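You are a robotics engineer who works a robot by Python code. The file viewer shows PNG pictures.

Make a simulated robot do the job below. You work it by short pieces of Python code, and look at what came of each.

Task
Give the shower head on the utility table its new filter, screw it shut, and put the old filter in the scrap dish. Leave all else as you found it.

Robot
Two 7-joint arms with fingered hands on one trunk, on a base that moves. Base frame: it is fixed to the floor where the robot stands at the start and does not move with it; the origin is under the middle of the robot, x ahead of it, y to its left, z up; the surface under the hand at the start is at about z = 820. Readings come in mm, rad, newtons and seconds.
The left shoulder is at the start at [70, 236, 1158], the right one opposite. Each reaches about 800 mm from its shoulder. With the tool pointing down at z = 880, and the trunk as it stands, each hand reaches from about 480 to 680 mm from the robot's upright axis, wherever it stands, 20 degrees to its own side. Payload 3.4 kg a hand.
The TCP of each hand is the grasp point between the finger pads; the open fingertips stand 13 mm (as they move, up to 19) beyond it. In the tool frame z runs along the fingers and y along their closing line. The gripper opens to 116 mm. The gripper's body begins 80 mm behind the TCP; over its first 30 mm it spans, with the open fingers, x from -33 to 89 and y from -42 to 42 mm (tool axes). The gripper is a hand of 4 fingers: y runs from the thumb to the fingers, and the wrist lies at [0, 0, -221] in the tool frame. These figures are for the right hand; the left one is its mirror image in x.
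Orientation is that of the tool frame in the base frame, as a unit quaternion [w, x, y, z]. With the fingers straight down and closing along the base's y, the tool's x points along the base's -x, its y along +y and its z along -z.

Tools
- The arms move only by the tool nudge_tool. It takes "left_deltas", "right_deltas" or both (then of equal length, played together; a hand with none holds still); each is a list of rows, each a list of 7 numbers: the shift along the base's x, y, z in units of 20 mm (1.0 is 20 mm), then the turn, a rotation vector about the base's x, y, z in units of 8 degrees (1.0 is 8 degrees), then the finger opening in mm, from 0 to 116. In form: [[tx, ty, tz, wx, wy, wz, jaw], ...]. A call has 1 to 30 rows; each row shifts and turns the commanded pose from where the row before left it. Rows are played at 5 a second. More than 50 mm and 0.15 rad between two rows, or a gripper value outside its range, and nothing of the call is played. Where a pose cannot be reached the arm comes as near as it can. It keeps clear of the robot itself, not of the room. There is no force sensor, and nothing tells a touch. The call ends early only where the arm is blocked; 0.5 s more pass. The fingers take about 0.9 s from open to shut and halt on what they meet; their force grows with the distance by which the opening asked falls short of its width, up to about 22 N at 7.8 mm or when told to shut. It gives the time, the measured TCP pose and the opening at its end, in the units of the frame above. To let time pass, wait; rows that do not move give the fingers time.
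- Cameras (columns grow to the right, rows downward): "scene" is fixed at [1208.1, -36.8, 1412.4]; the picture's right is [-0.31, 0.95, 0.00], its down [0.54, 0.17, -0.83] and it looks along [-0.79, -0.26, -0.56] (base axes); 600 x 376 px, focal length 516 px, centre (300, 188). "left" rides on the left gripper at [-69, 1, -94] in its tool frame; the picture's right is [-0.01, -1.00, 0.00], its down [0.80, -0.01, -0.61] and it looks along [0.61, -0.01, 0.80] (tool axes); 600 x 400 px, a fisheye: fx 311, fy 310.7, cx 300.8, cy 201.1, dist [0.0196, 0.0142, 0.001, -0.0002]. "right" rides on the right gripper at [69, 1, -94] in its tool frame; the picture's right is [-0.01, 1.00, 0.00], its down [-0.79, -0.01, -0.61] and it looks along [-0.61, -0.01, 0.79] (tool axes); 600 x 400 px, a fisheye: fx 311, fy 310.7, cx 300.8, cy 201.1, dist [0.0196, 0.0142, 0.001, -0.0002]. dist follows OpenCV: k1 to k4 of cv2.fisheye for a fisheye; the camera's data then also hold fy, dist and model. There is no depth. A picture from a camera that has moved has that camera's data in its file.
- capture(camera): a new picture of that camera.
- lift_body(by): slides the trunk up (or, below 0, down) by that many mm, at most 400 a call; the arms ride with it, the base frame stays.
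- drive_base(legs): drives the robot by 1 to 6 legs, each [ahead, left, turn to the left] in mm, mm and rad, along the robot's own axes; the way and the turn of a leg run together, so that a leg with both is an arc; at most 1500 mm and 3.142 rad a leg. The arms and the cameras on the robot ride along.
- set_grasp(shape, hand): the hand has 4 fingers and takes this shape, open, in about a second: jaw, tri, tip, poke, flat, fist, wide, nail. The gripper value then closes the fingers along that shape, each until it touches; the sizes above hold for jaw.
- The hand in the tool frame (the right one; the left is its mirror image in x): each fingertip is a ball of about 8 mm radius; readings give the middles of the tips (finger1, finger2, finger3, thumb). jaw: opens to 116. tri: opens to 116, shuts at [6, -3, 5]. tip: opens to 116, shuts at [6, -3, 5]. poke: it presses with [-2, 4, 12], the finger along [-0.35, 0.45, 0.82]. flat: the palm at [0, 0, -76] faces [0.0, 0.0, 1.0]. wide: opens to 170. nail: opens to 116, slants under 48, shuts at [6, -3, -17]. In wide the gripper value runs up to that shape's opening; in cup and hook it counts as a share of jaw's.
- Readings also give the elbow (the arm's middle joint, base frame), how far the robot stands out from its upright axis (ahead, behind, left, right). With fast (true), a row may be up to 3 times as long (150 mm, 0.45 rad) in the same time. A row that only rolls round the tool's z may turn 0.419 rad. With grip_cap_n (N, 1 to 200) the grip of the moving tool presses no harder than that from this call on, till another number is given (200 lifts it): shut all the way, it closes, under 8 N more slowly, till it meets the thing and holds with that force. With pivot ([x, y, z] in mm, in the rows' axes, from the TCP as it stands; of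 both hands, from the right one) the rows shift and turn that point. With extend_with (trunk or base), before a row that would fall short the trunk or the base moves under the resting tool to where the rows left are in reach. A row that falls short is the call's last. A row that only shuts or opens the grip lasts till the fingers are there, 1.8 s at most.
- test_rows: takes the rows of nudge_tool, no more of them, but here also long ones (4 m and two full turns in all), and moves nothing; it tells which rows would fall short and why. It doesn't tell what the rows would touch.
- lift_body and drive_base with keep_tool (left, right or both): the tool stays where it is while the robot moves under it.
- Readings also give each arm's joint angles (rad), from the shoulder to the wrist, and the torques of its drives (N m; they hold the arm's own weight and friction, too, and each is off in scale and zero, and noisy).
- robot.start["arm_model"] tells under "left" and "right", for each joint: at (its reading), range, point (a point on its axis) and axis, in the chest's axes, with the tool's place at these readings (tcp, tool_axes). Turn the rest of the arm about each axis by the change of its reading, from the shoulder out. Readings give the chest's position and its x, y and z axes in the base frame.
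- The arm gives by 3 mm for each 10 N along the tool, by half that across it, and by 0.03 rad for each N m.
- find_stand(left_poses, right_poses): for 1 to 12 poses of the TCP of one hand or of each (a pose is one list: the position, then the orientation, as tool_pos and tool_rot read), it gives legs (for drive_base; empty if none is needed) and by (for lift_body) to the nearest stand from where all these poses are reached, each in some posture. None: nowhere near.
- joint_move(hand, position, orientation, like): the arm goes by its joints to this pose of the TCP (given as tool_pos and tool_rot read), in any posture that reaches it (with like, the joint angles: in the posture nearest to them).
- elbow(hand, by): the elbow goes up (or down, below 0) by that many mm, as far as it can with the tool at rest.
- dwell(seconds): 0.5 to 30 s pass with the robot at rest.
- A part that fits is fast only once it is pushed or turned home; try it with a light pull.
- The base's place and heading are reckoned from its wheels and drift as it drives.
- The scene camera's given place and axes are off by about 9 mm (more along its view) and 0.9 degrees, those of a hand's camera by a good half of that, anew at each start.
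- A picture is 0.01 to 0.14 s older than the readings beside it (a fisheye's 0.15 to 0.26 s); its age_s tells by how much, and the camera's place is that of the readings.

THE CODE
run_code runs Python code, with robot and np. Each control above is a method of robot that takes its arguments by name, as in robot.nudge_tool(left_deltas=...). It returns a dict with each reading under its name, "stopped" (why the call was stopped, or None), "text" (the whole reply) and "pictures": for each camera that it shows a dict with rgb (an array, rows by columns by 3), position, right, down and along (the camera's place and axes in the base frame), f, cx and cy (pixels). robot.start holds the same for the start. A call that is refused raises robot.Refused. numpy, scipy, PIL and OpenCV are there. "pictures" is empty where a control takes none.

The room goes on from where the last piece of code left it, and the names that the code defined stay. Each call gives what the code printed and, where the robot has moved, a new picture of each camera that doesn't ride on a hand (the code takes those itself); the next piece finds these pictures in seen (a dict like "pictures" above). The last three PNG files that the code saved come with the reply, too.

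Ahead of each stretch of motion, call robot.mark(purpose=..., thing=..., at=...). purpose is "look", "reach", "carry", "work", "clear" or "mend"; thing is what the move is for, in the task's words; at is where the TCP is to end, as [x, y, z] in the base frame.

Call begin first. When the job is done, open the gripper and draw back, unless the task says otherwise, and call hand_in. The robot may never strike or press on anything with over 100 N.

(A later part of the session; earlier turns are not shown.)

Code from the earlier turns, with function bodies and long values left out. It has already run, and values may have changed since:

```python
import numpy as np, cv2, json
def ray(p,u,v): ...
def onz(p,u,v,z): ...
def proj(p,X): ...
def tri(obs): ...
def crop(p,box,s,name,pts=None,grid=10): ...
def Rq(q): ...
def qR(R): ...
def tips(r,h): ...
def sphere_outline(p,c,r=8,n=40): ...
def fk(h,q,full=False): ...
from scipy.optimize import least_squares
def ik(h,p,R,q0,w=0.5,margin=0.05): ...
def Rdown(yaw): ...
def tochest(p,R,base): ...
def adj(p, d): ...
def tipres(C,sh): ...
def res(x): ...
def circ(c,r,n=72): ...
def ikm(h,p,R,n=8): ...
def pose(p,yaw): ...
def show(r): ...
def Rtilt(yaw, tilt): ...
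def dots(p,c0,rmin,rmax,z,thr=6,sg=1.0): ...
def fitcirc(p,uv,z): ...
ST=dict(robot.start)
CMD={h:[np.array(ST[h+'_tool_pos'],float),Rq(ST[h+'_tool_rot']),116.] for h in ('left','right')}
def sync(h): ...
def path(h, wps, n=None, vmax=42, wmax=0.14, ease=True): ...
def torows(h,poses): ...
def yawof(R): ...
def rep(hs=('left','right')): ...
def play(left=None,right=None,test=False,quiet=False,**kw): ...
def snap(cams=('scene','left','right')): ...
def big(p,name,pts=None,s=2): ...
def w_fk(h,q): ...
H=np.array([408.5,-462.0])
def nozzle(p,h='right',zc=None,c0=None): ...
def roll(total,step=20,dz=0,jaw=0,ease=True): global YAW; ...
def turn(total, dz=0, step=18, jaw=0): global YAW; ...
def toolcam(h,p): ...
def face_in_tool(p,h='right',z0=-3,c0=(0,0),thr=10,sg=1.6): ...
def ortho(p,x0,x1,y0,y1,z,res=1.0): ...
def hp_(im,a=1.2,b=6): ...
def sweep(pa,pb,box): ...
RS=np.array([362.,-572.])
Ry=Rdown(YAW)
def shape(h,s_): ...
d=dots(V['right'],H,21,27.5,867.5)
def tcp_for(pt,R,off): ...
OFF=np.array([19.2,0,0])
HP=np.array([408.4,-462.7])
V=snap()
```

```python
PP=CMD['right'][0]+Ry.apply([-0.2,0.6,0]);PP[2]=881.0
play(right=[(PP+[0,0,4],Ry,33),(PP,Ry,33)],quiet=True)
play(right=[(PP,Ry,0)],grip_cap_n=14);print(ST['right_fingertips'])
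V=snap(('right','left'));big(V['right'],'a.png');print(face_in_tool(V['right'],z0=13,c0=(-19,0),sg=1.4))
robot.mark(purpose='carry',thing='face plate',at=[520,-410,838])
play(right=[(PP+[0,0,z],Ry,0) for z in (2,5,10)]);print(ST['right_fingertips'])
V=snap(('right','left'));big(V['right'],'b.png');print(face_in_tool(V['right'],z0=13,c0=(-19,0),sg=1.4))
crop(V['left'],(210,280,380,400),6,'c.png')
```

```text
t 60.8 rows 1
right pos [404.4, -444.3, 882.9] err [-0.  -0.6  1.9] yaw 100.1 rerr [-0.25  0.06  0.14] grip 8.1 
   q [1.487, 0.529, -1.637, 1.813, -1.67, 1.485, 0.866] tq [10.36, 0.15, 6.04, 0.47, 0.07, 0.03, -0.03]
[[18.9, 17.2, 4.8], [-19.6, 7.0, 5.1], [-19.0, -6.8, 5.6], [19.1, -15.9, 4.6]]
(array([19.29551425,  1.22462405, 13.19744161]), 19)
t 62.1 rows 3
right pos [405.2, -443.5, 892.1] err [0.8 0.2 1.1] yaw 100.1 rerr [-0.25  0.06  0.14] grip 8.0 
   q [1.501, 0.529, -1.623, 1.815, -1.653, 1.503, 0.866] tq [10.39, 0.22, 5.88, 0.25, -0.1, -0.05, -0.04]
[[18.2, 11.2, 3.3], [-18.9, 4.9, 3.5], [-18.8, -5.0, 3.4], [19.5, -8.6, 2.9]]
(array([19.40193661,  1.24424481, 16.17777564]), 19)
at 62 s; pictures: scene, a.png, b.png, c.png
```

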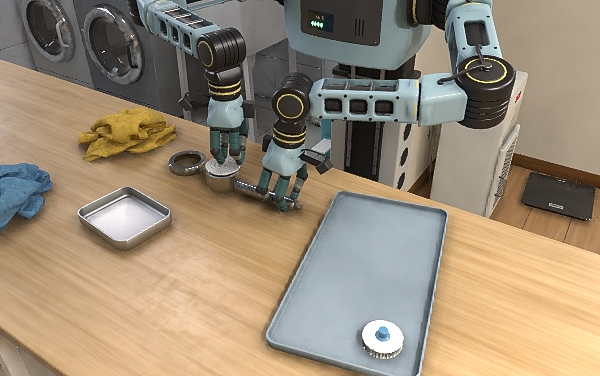

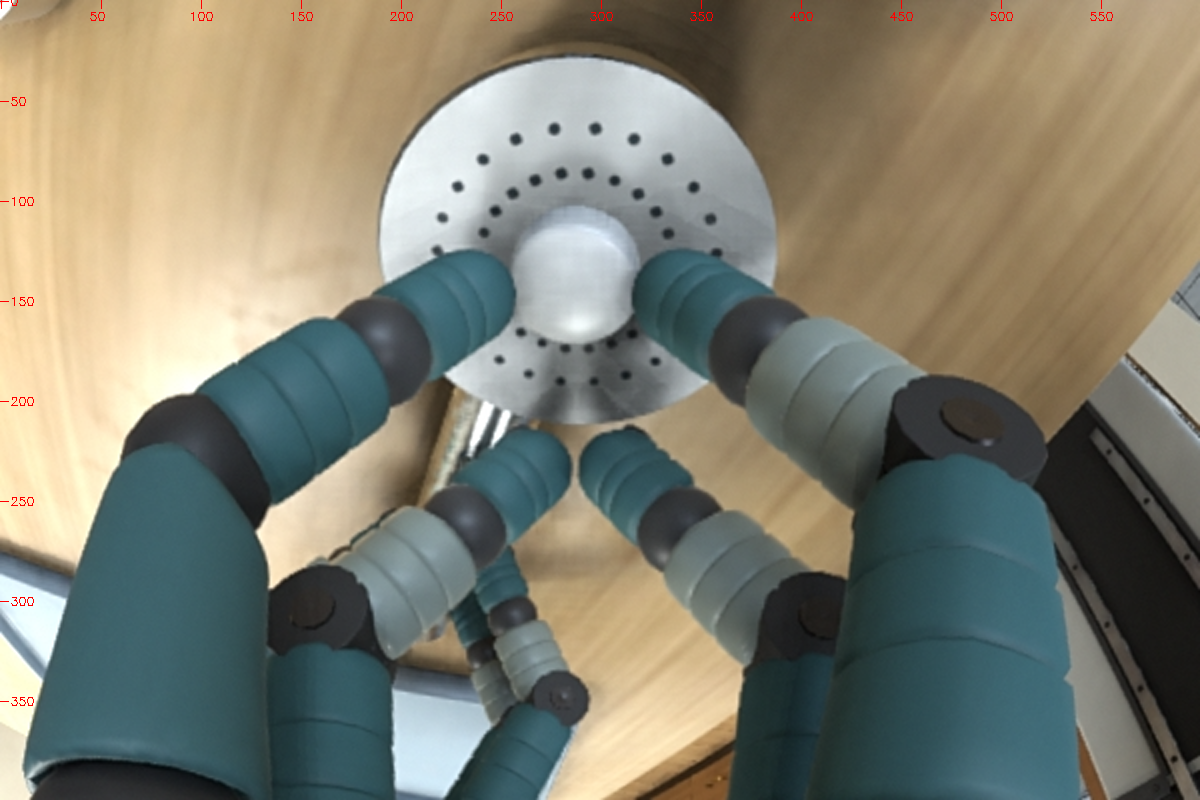

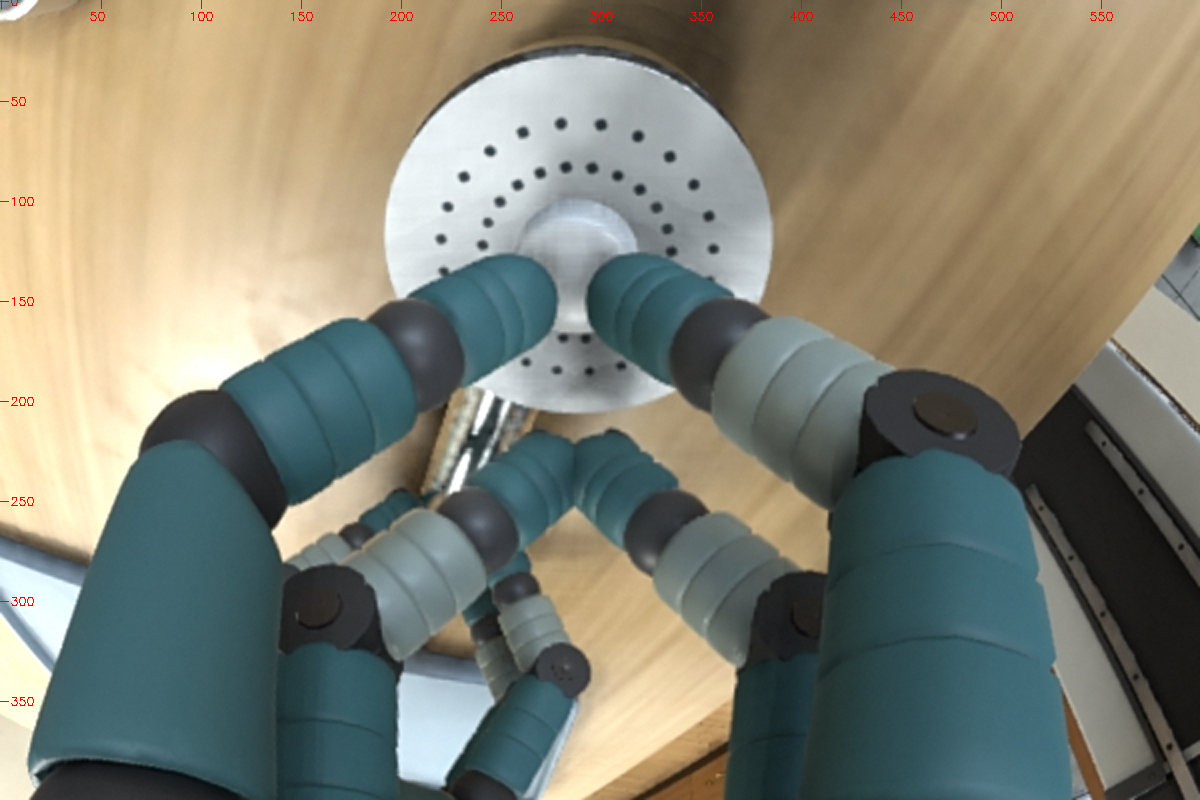

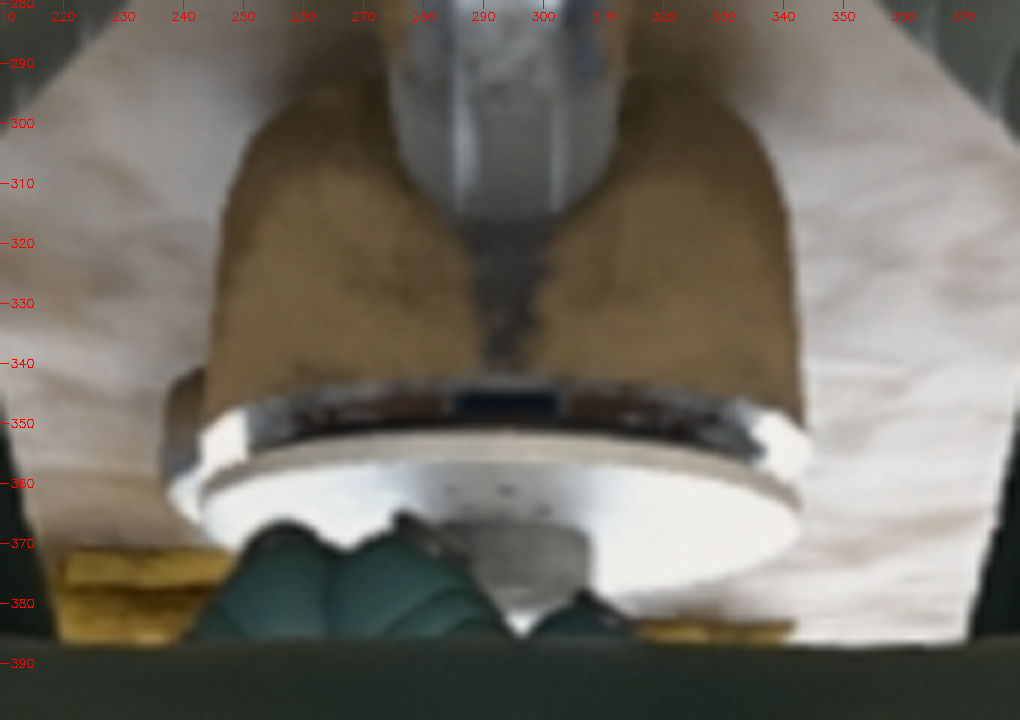

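```python
V=snap(('right','left','scene'));print(face_in_tool(V['right'],z0=16,c0=(-19,0),sg=1.4))
crop(V['right'],(180,10,400,230),5,'a.png')
crop(V['left'],(210,280,380,400),6,'b.png')
crop(V['scene'],(190,130,260,200),14,'c.png')
```

```text
(array([19.39075729,  1.26215682, 16.36955426]), 22)
at 62 s; pictures: a.png, b.png, c.png
```

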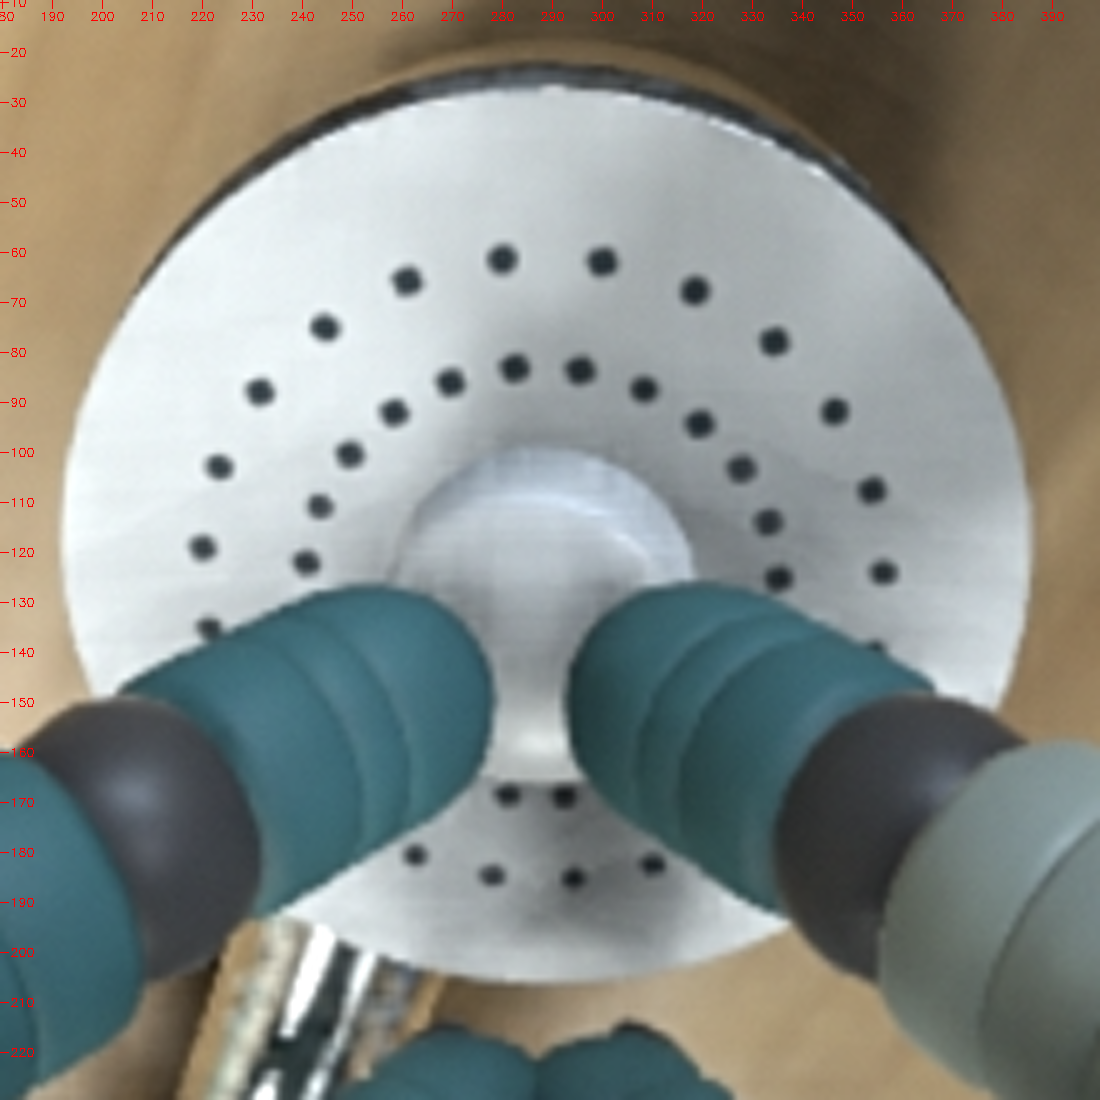

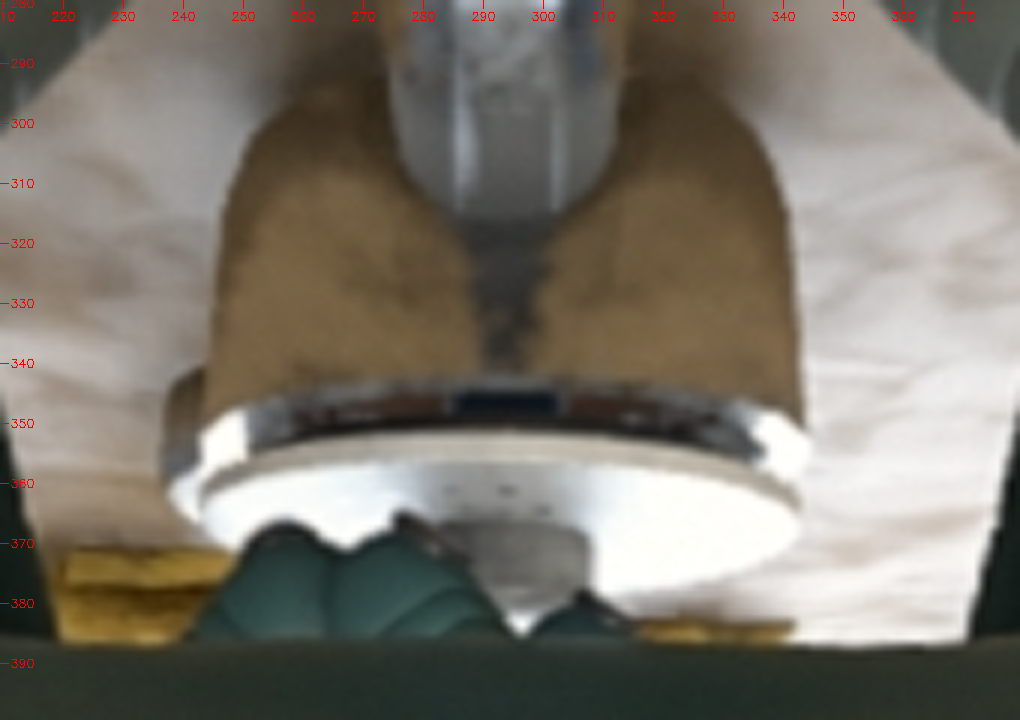

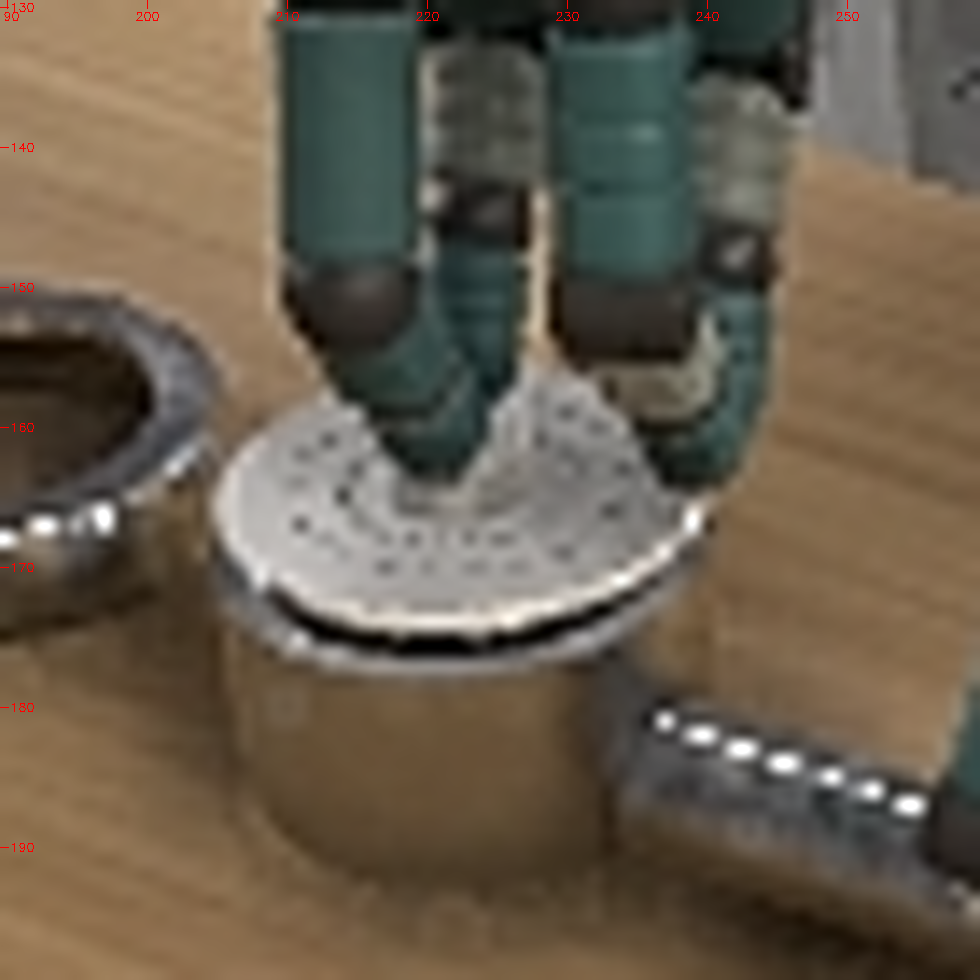

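```python
play(right=[(PP+[0,0,z],Ry,0) for z in (14,19,23)],grip_cap_n=9);print(ST['right_fingertips'])
V=snap(('right','left','scene'));print(face_in_tool(V['right'],z0=16,c0=(-19,0),sg=1.4))
crop(V['right'],(180,10,400,230),5,'a.png')
crop(V['left'],(210,280,380,400),6,'b.png')
crop(V['scene'],(190,130,260,200),14,'c.png')
```

```text
t 63.2 rows 3
right pos [405.0, -443.9, 904.3] err [ 0.6 -0.2  0.3] yaw 100.1 rerr [-0.16 -0.01  0.14] grip 7.4 
   q [1.52, 0.534, -1.606, 1.824, -1.632, 1.525, 0.869] tq [10.86, -0.11, 6.68, 0.29, 0.02, 0.09, -0.05]
[[18.2, 11.2, 3.3], [-18.9, 4.9, 3.5], [-19.4, -6.0, 3.6], [19.5, -8.6, 2.9]]
(array([19.49157346,  1.19987312, 16.64850146]), 21)
at 63 s; pictures: scene, a.png, b.png, c.png
```

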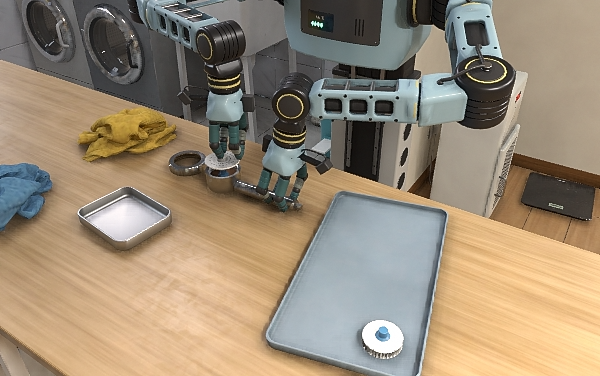

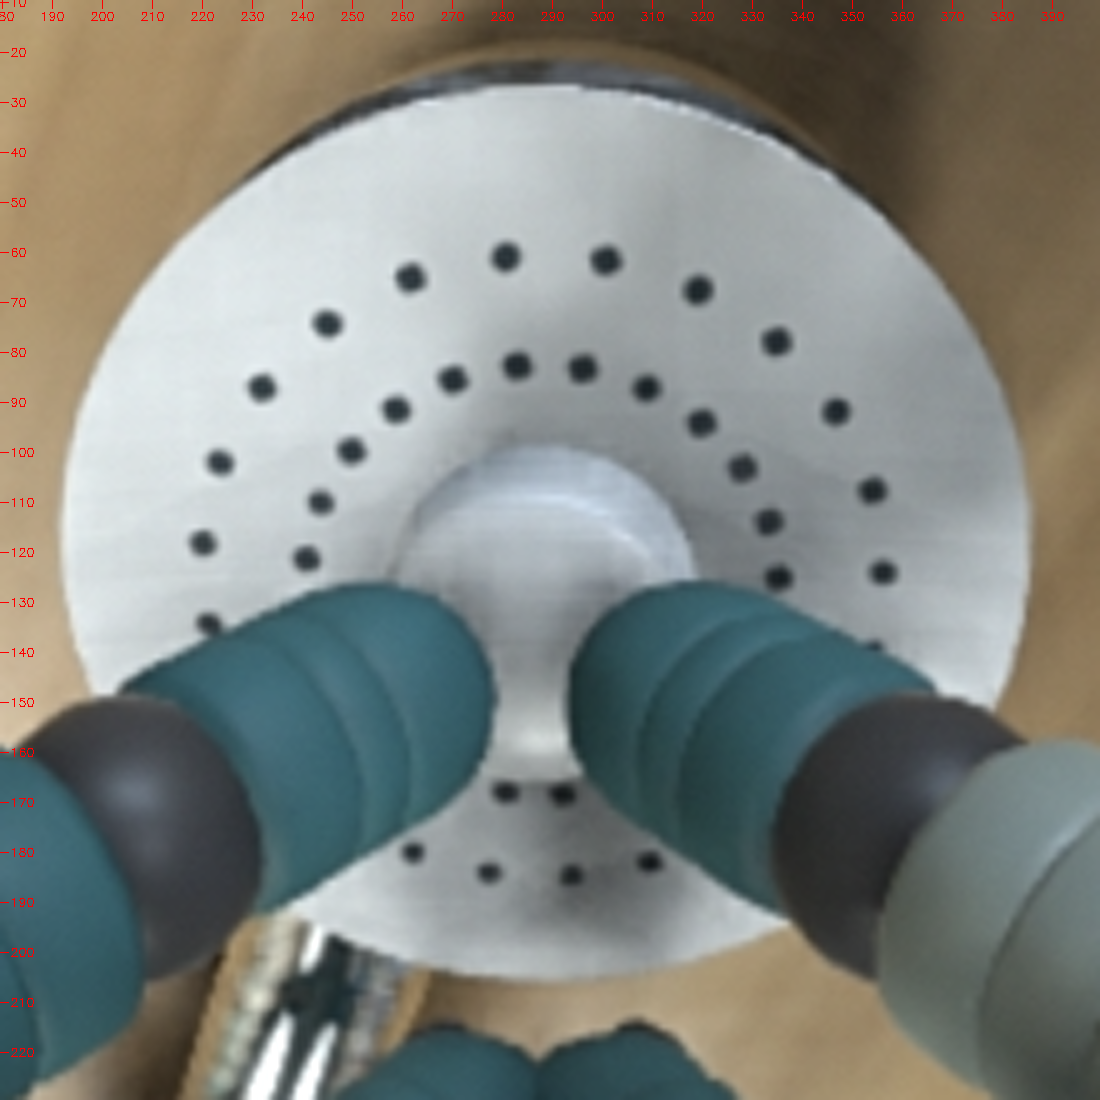

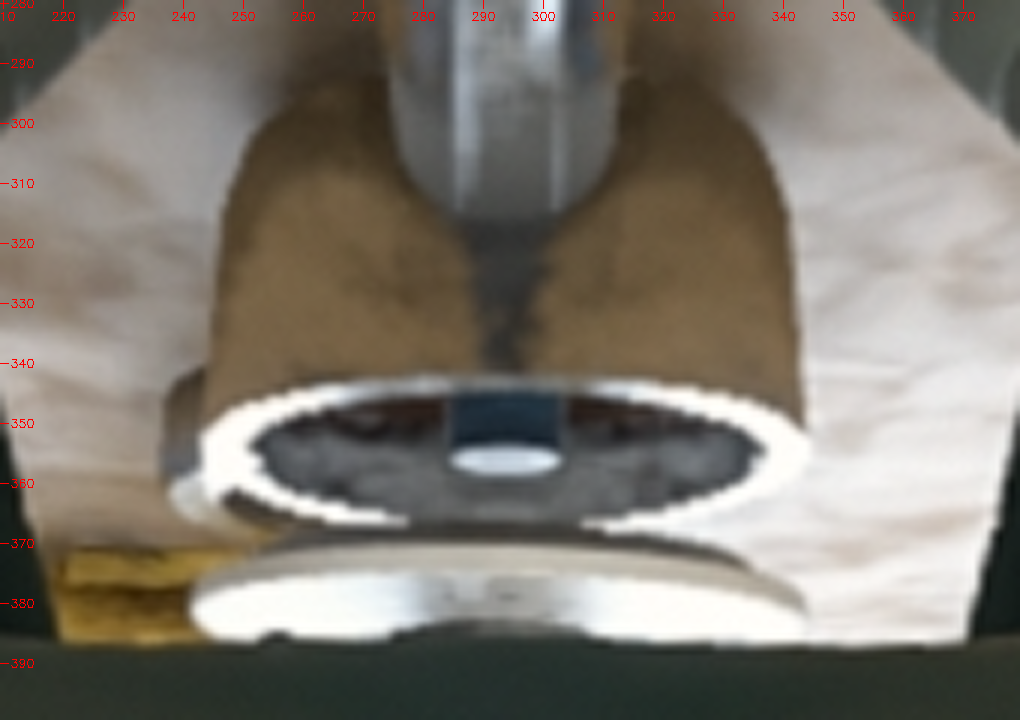

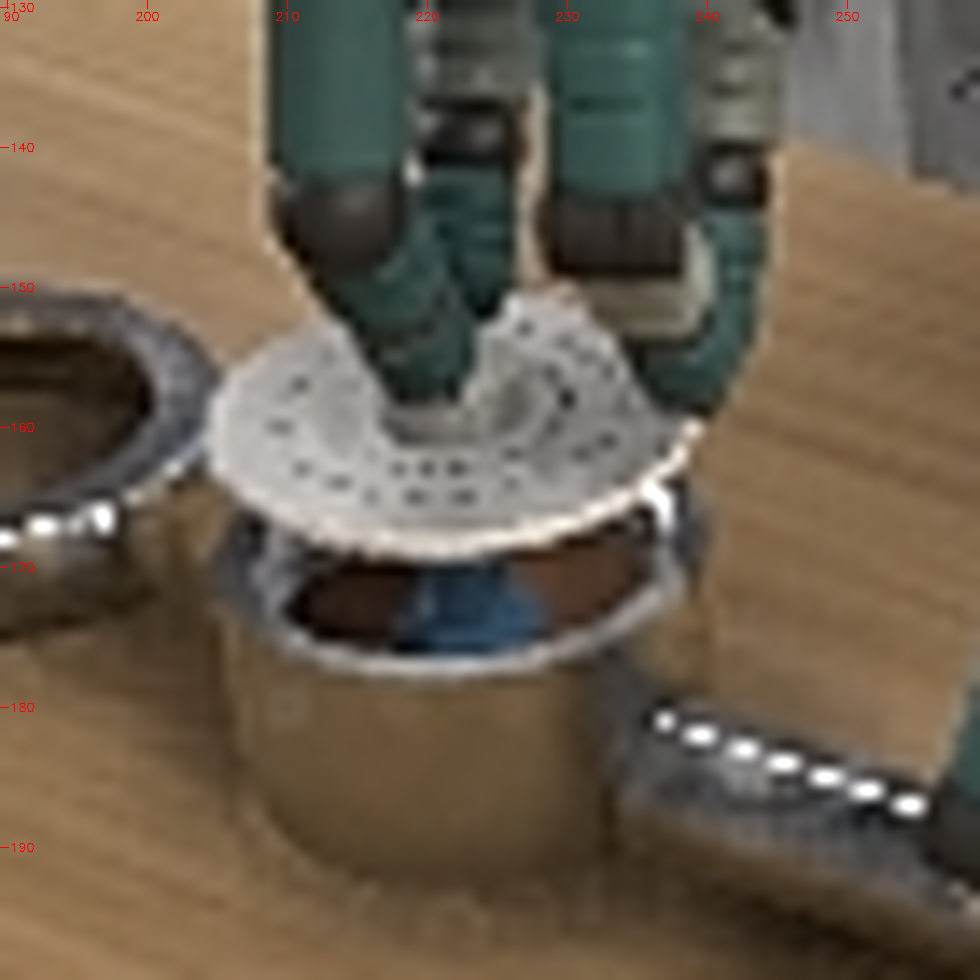

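```python
FS=np.array([528.,-438.]);OP=np.array([19.4,1.2,0])
robot.mark(purpose='carry',thing='face plate',at=tcp_for([*FS,845],Ry,OP).tolist())
ps=path('right',[(tcp_for([*(HP*0.35+FS*0.65),898],Ry,OP),Ry,0),(tcp_for([*FS,868],Ry,OP),Ry,0),(tcp_for([*FS,850],Ry,OP),Ry,0)],vmax=24)
ps+=[(tcp_for([*FS,846.5],Ry,OP),Ry,0)]
play(right=ps);print(ST['right_fingertips'])
V=snap(('right','left','scene'));print(face_in_tool(V['right'],z0=16,c0=(-19,0),sg=1.4))
big(V['right'],'a.png')
crop(V['left'],(210,280,380,400),6,'b.png')
crop(V['scene'],(170,150,260,240),11,'c.png')
```

```text
t 65.7 rows 10
right pos [527.0, -418.6, 848.9] err [1.2 0.1 2.4] yaw 100.3 rerr [-0.32 -0.03  0.3 ] grip 0.0 
   q [1.429, 0.11, -1.632, 1.037, -1.66, 1.435, 0.513] tq [10.0, -1.25, 3.55, 0.06, 0.12, -0.19, -0.01]
[[18.9, 6.0, 2.7], [-19.7, 6.9, 6.1], [-19.5, -5.9, 6.2], [18.9, -7.9, 4.8]]
(array([20.6137978 ,  0.15338401, 11.4443625 ]), 8)
at 66 s; pictures: scene, a.png, b.png, c.png
```

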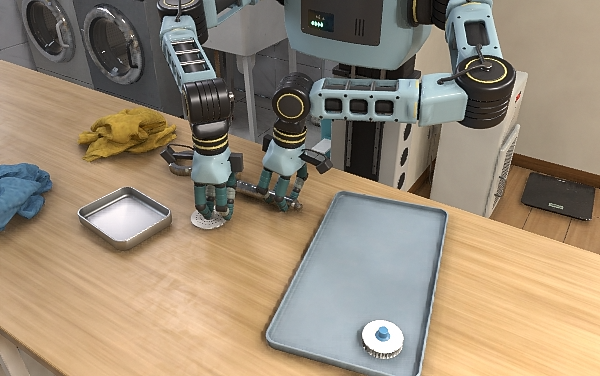

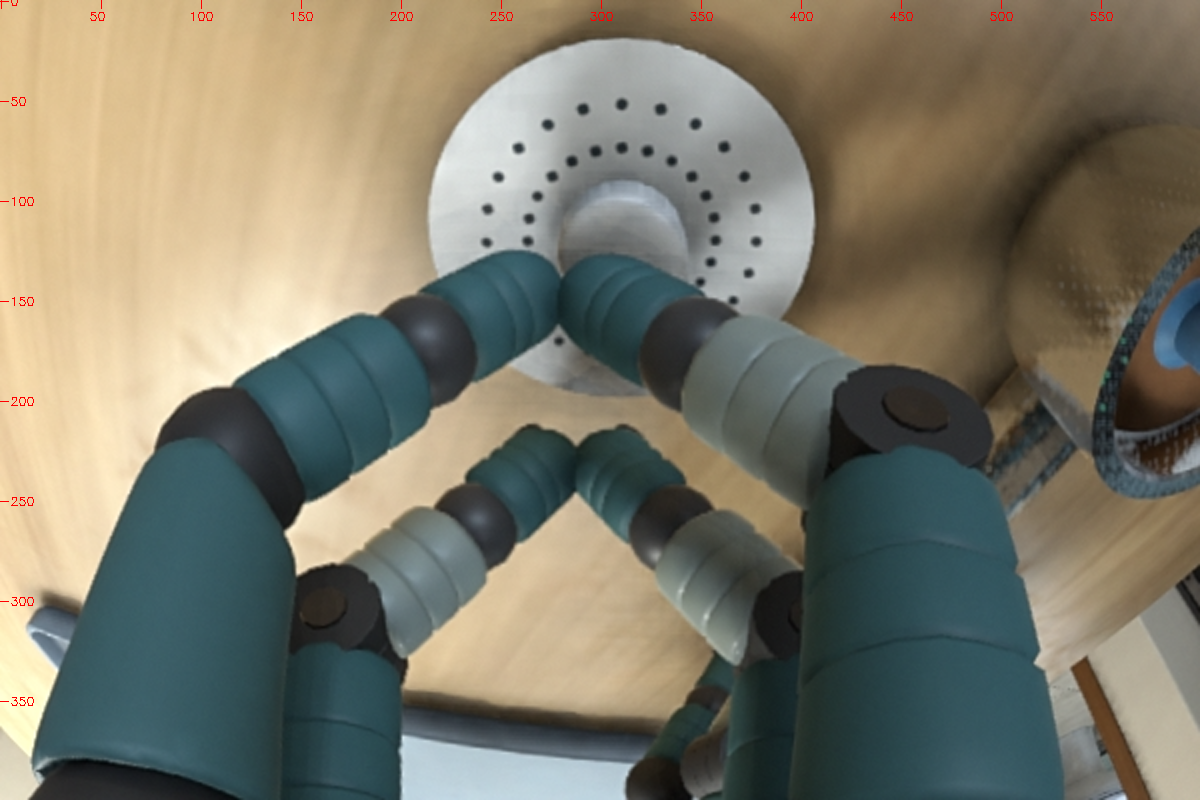

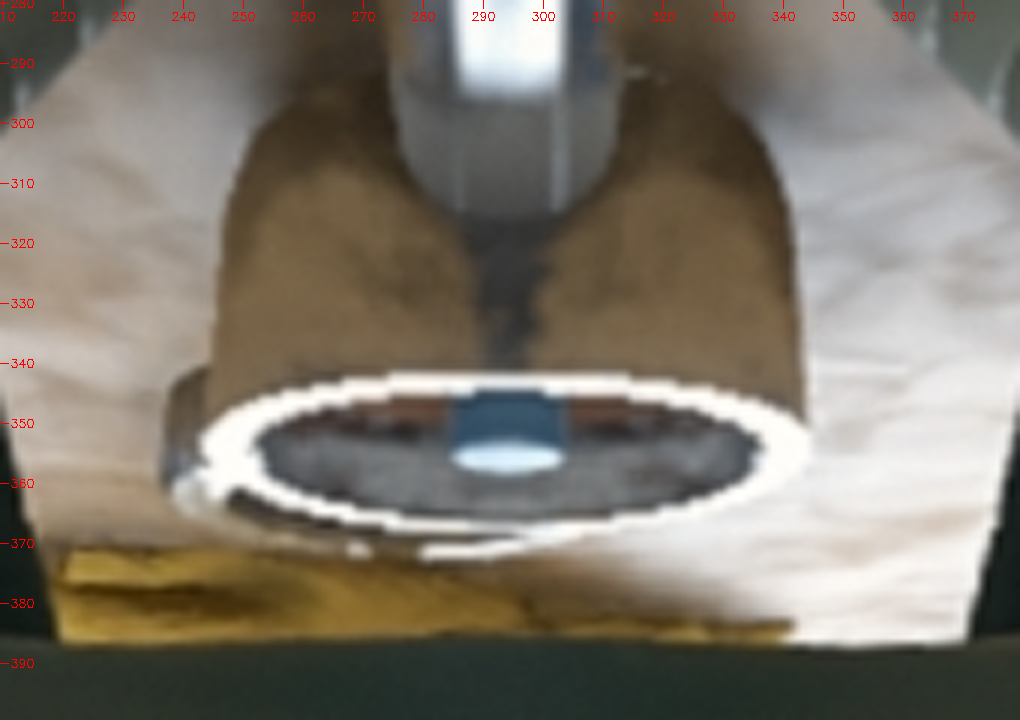

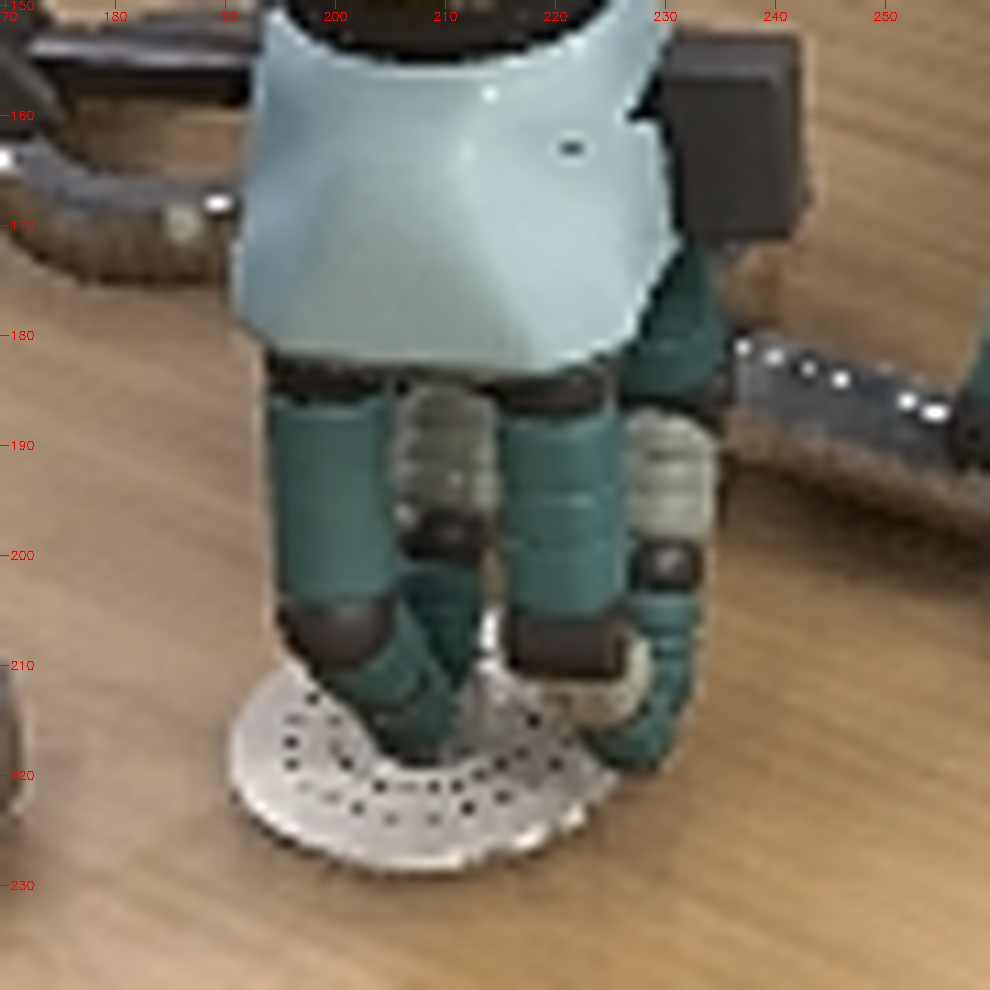

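```python
robot.mark(purpose='reach',thing='old filter',at=[406,-445,875])
RF=Rtilt(100,-22);TIP=np.array([19.,0,5])
p0=CMD['right'][0].copy()
play(right=[(p0+[0,0,6],Ry,0),(p0+[0,0,18],Ry,0)],quiet=True)
V=snap(('right',));print(face_in_tool(V['right'],z0=35,c0=(-22,9),sg=1.3));big(V['right'],'c.png');VFS=V['right']
play(right=path('right',[(p0+[-25,-4,55],Rtilt(100,-6),8),(tcp_for([*HP,893],RF,TIP),RF,18)],vmax=32));print(ST['right_fingertips'])
V=snap();big(V['right'],'a.png')
crop(V['left'],(210,280,380,400),6,'b.png')
```

```text
(array([21.48200311,  8.89275889, 30.51615347]), 16)
t 68.6 rows 7
right pos [406.1, -447.1, 906.0] err [0.4 0.1 1.2] yaw 99.9 rerr [-0.23 -0.13 -0.11] grip 19.5 
   q [1.349, 0.719, -1.436, 1.784, -1.429, 1.368, 0.604] tq [9.79, 0.76, 6.34, 0.95, 0.33, -0.1, -0.07]
[[19.5, 16.5, 3.9], [-18.6, 17.4, 4.8], [-18.7, -17.0, 4.3], [19.0, -16.8, 4.4]]
at 69 s; pictures: scene, c.png, a.png, b.png
```

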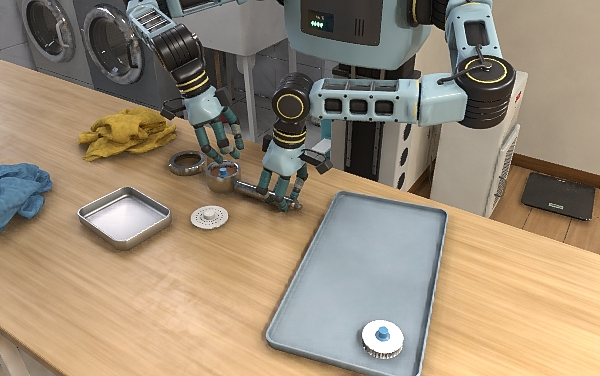

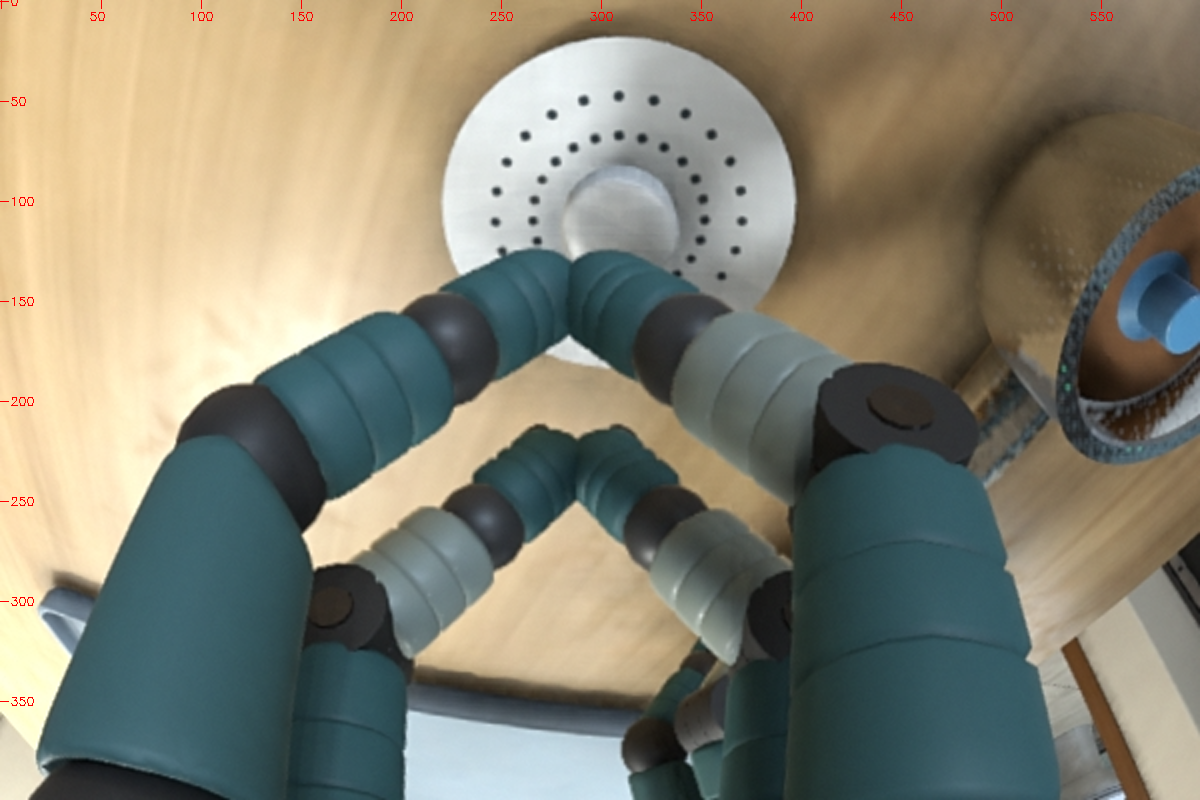

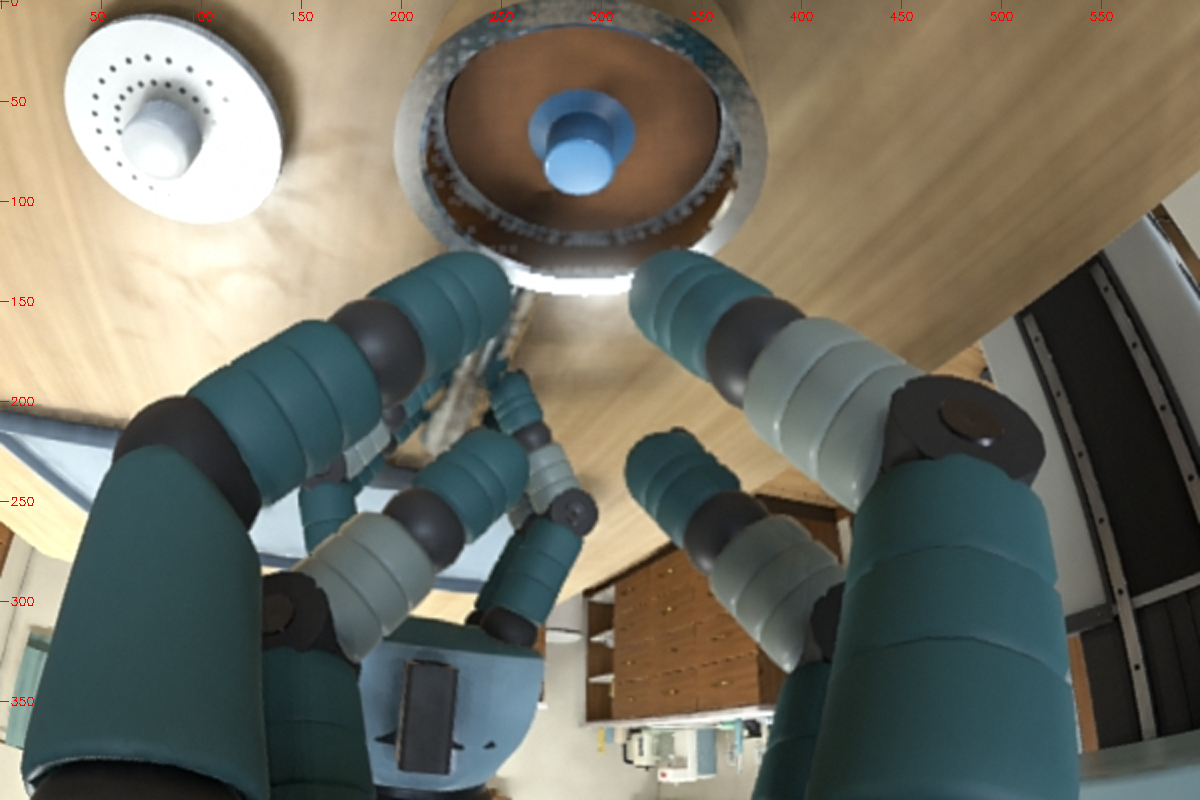

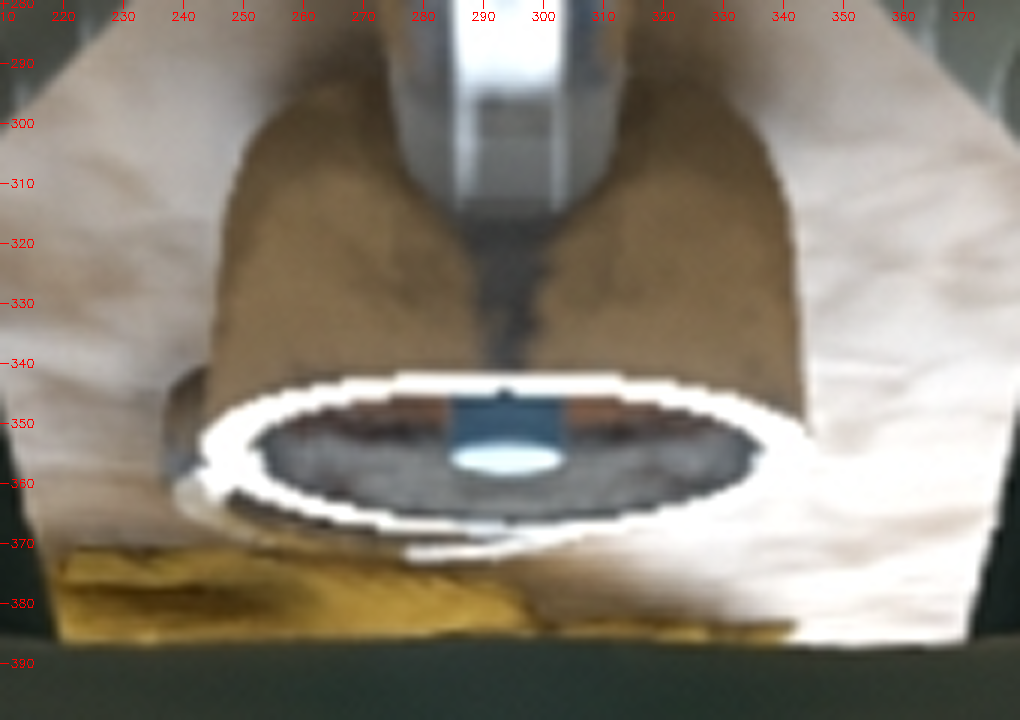

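```python
def cmdcam(h,p,pos=None,R=None):
    t=toolcam(h,p);pos=CMD[h][0] if pos is None else pos;R=CMD[h][1] if R is None else R
    t['position']=pos+R.apply(t['position'])
    for k in('right','down','along'): t[k]=R.apply(t[k])
    return t
Cr=cmdcam('right',V['right'])
def fit3(p,uv,r=None,z=None):
    # circle lying level: fit centre and (height | radius)
    def f(x):
        zz=x[2] if z is None else z;rr=x[2] if r is None else r
        X=np.array([onz(p,u,v,zz)[:2] for u,v in uv]);return np.linalg.norm(X-x[:2],axis=1)-rr
    z0=860 if z is None else z;X0=np.array([onz(p,u,v,z0)[:2] for u,v in uv]).mean(0)
    s=least_squares(f,[*X0,z0 if z is None else 10]);return s.x.round(2),np.abs(s.fun).max().round(2)
Mh=np.vstack([circ([*HP,864.8],35.3),circ([*HP,864.8],30),circ([*HP,864.5],6.5,24),circ([*HP,851],28.5),circ([*HP,852],10.5,24)])
crop(Cr,(185,0,395,160),7,'a.png',proj(Cr,Mh))
crop(V['left'],(230,330,360,385),10,'b.png',proj(V['left'],Mh))
crop(V['scene'],(190,130,260,200),14,'c.png')
```

```text
at 69 s; pictures: a.png, b.png, c.png
```

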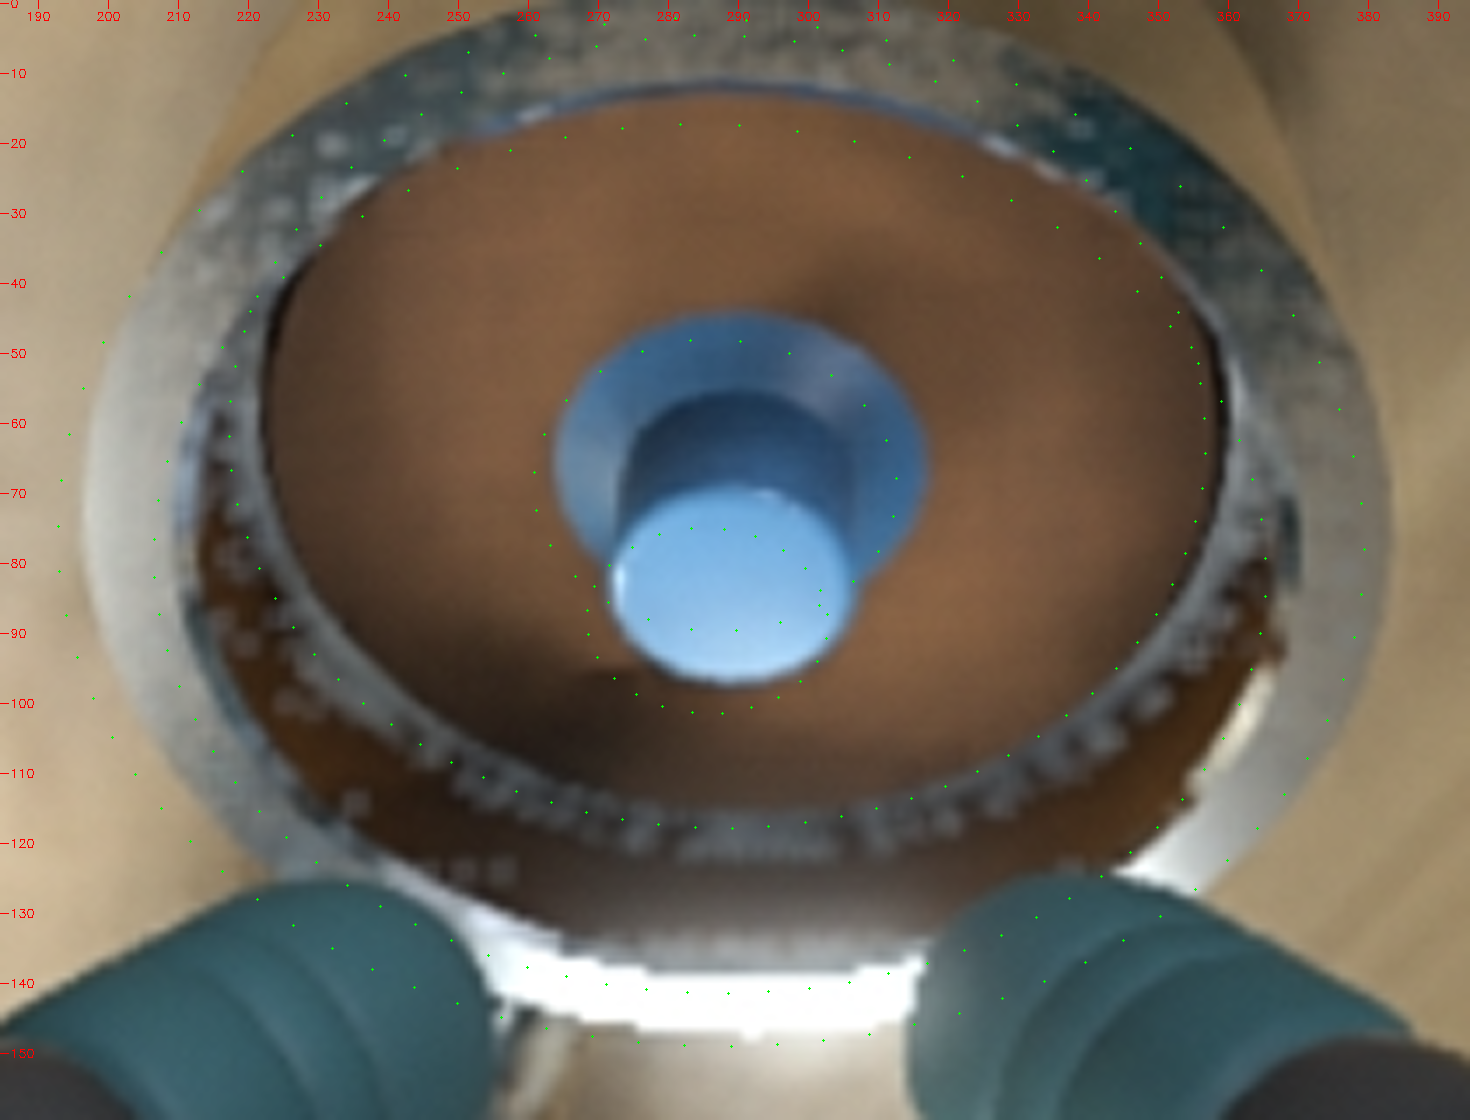

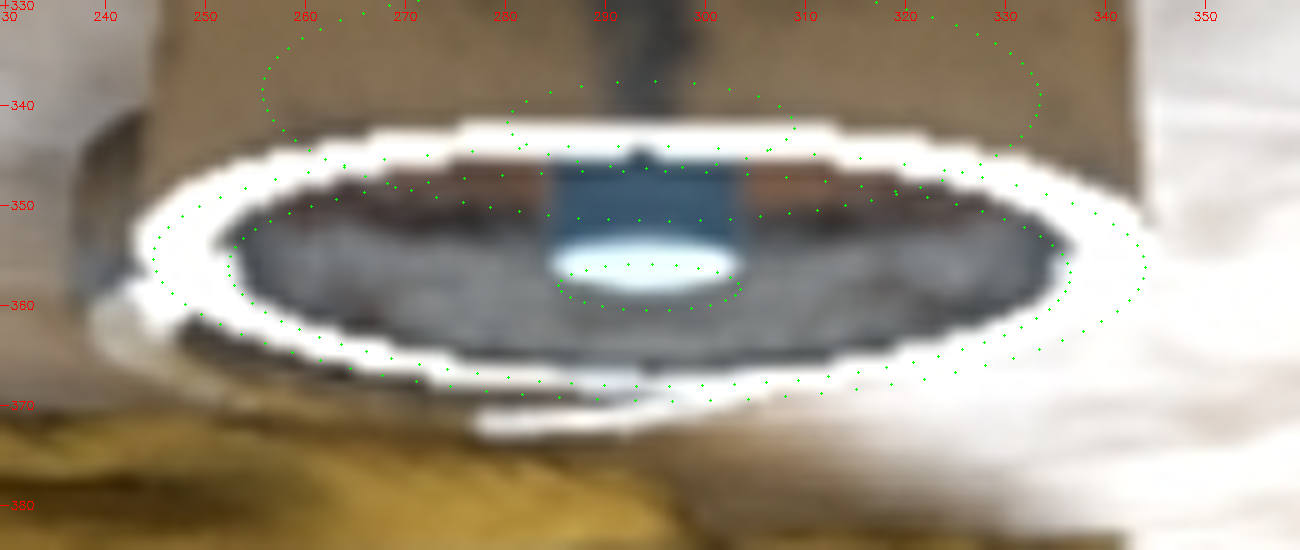

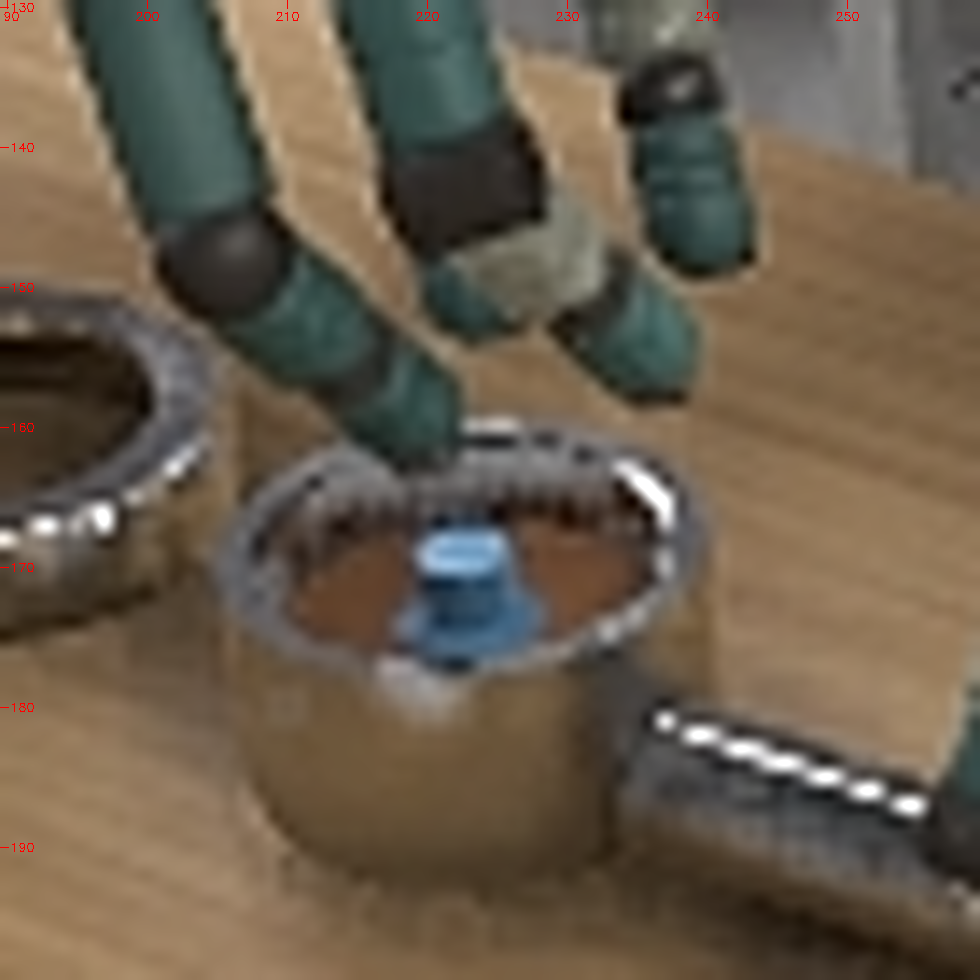

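```python
t=toolcam('right',V['right']);print(proj(t,[19,0,4.4]),proj(t,[19,16.7,4.4]),proj(t,[19,-16.7,4.4]))
def blue(p,near,rad=60,bright=True):
    im=p['rgb'].astype(float);m=(im[...,2]-im[...,0]>35)&(im[...,2]-im[...,1]>12)
    vv,uu=np.mgrid[:im.shape[0],:im.shape[1]];m&=np.hypot(uu-near[0],vv-near[1])<rad
    return m
KP=np.array([407.3,-464.1]);TIP=np.array([19.,0,4.4])
play(right=[(tcp_for([*KP,z],RF,TIP),RF,18) for z in (886,878,873)])
V=snap(('right','left'));Cr=cmdcam('right',V['right'])
Mh=np.vstack([circ([*KP,863.5],35.3),circ([*KP,863.5],30),circ([*KP,863.3],6.5,24),circ([*KP,850],10.8,24)])
crop(Cr,(175,20,405,200),6,'a.png',proj(Cr,Mh))
crop(V['left'],(230,330,360,390),10,'b.png')
```

```text
[[282.6475193  145.54662178]] [[335.37287056 145.44734742]] [[230.96769624 146.60997011]]
t 69.6 rows 3
right pos [404.3, -450.0, 885.4] err [-0.2 -1.6  1.2] yaw 99.9 rerr [-0.24  0.03 -0.07] grip 19.5 
   q [1.314, 0.721, -1.456, 1.772, -1.456, 1.337, 0.581] tq [9.77, 0.77, 6.43, 1.07, 0.16, -0.25, -0.03]
at 70 s; pictures: scene, a.png, b.png
```

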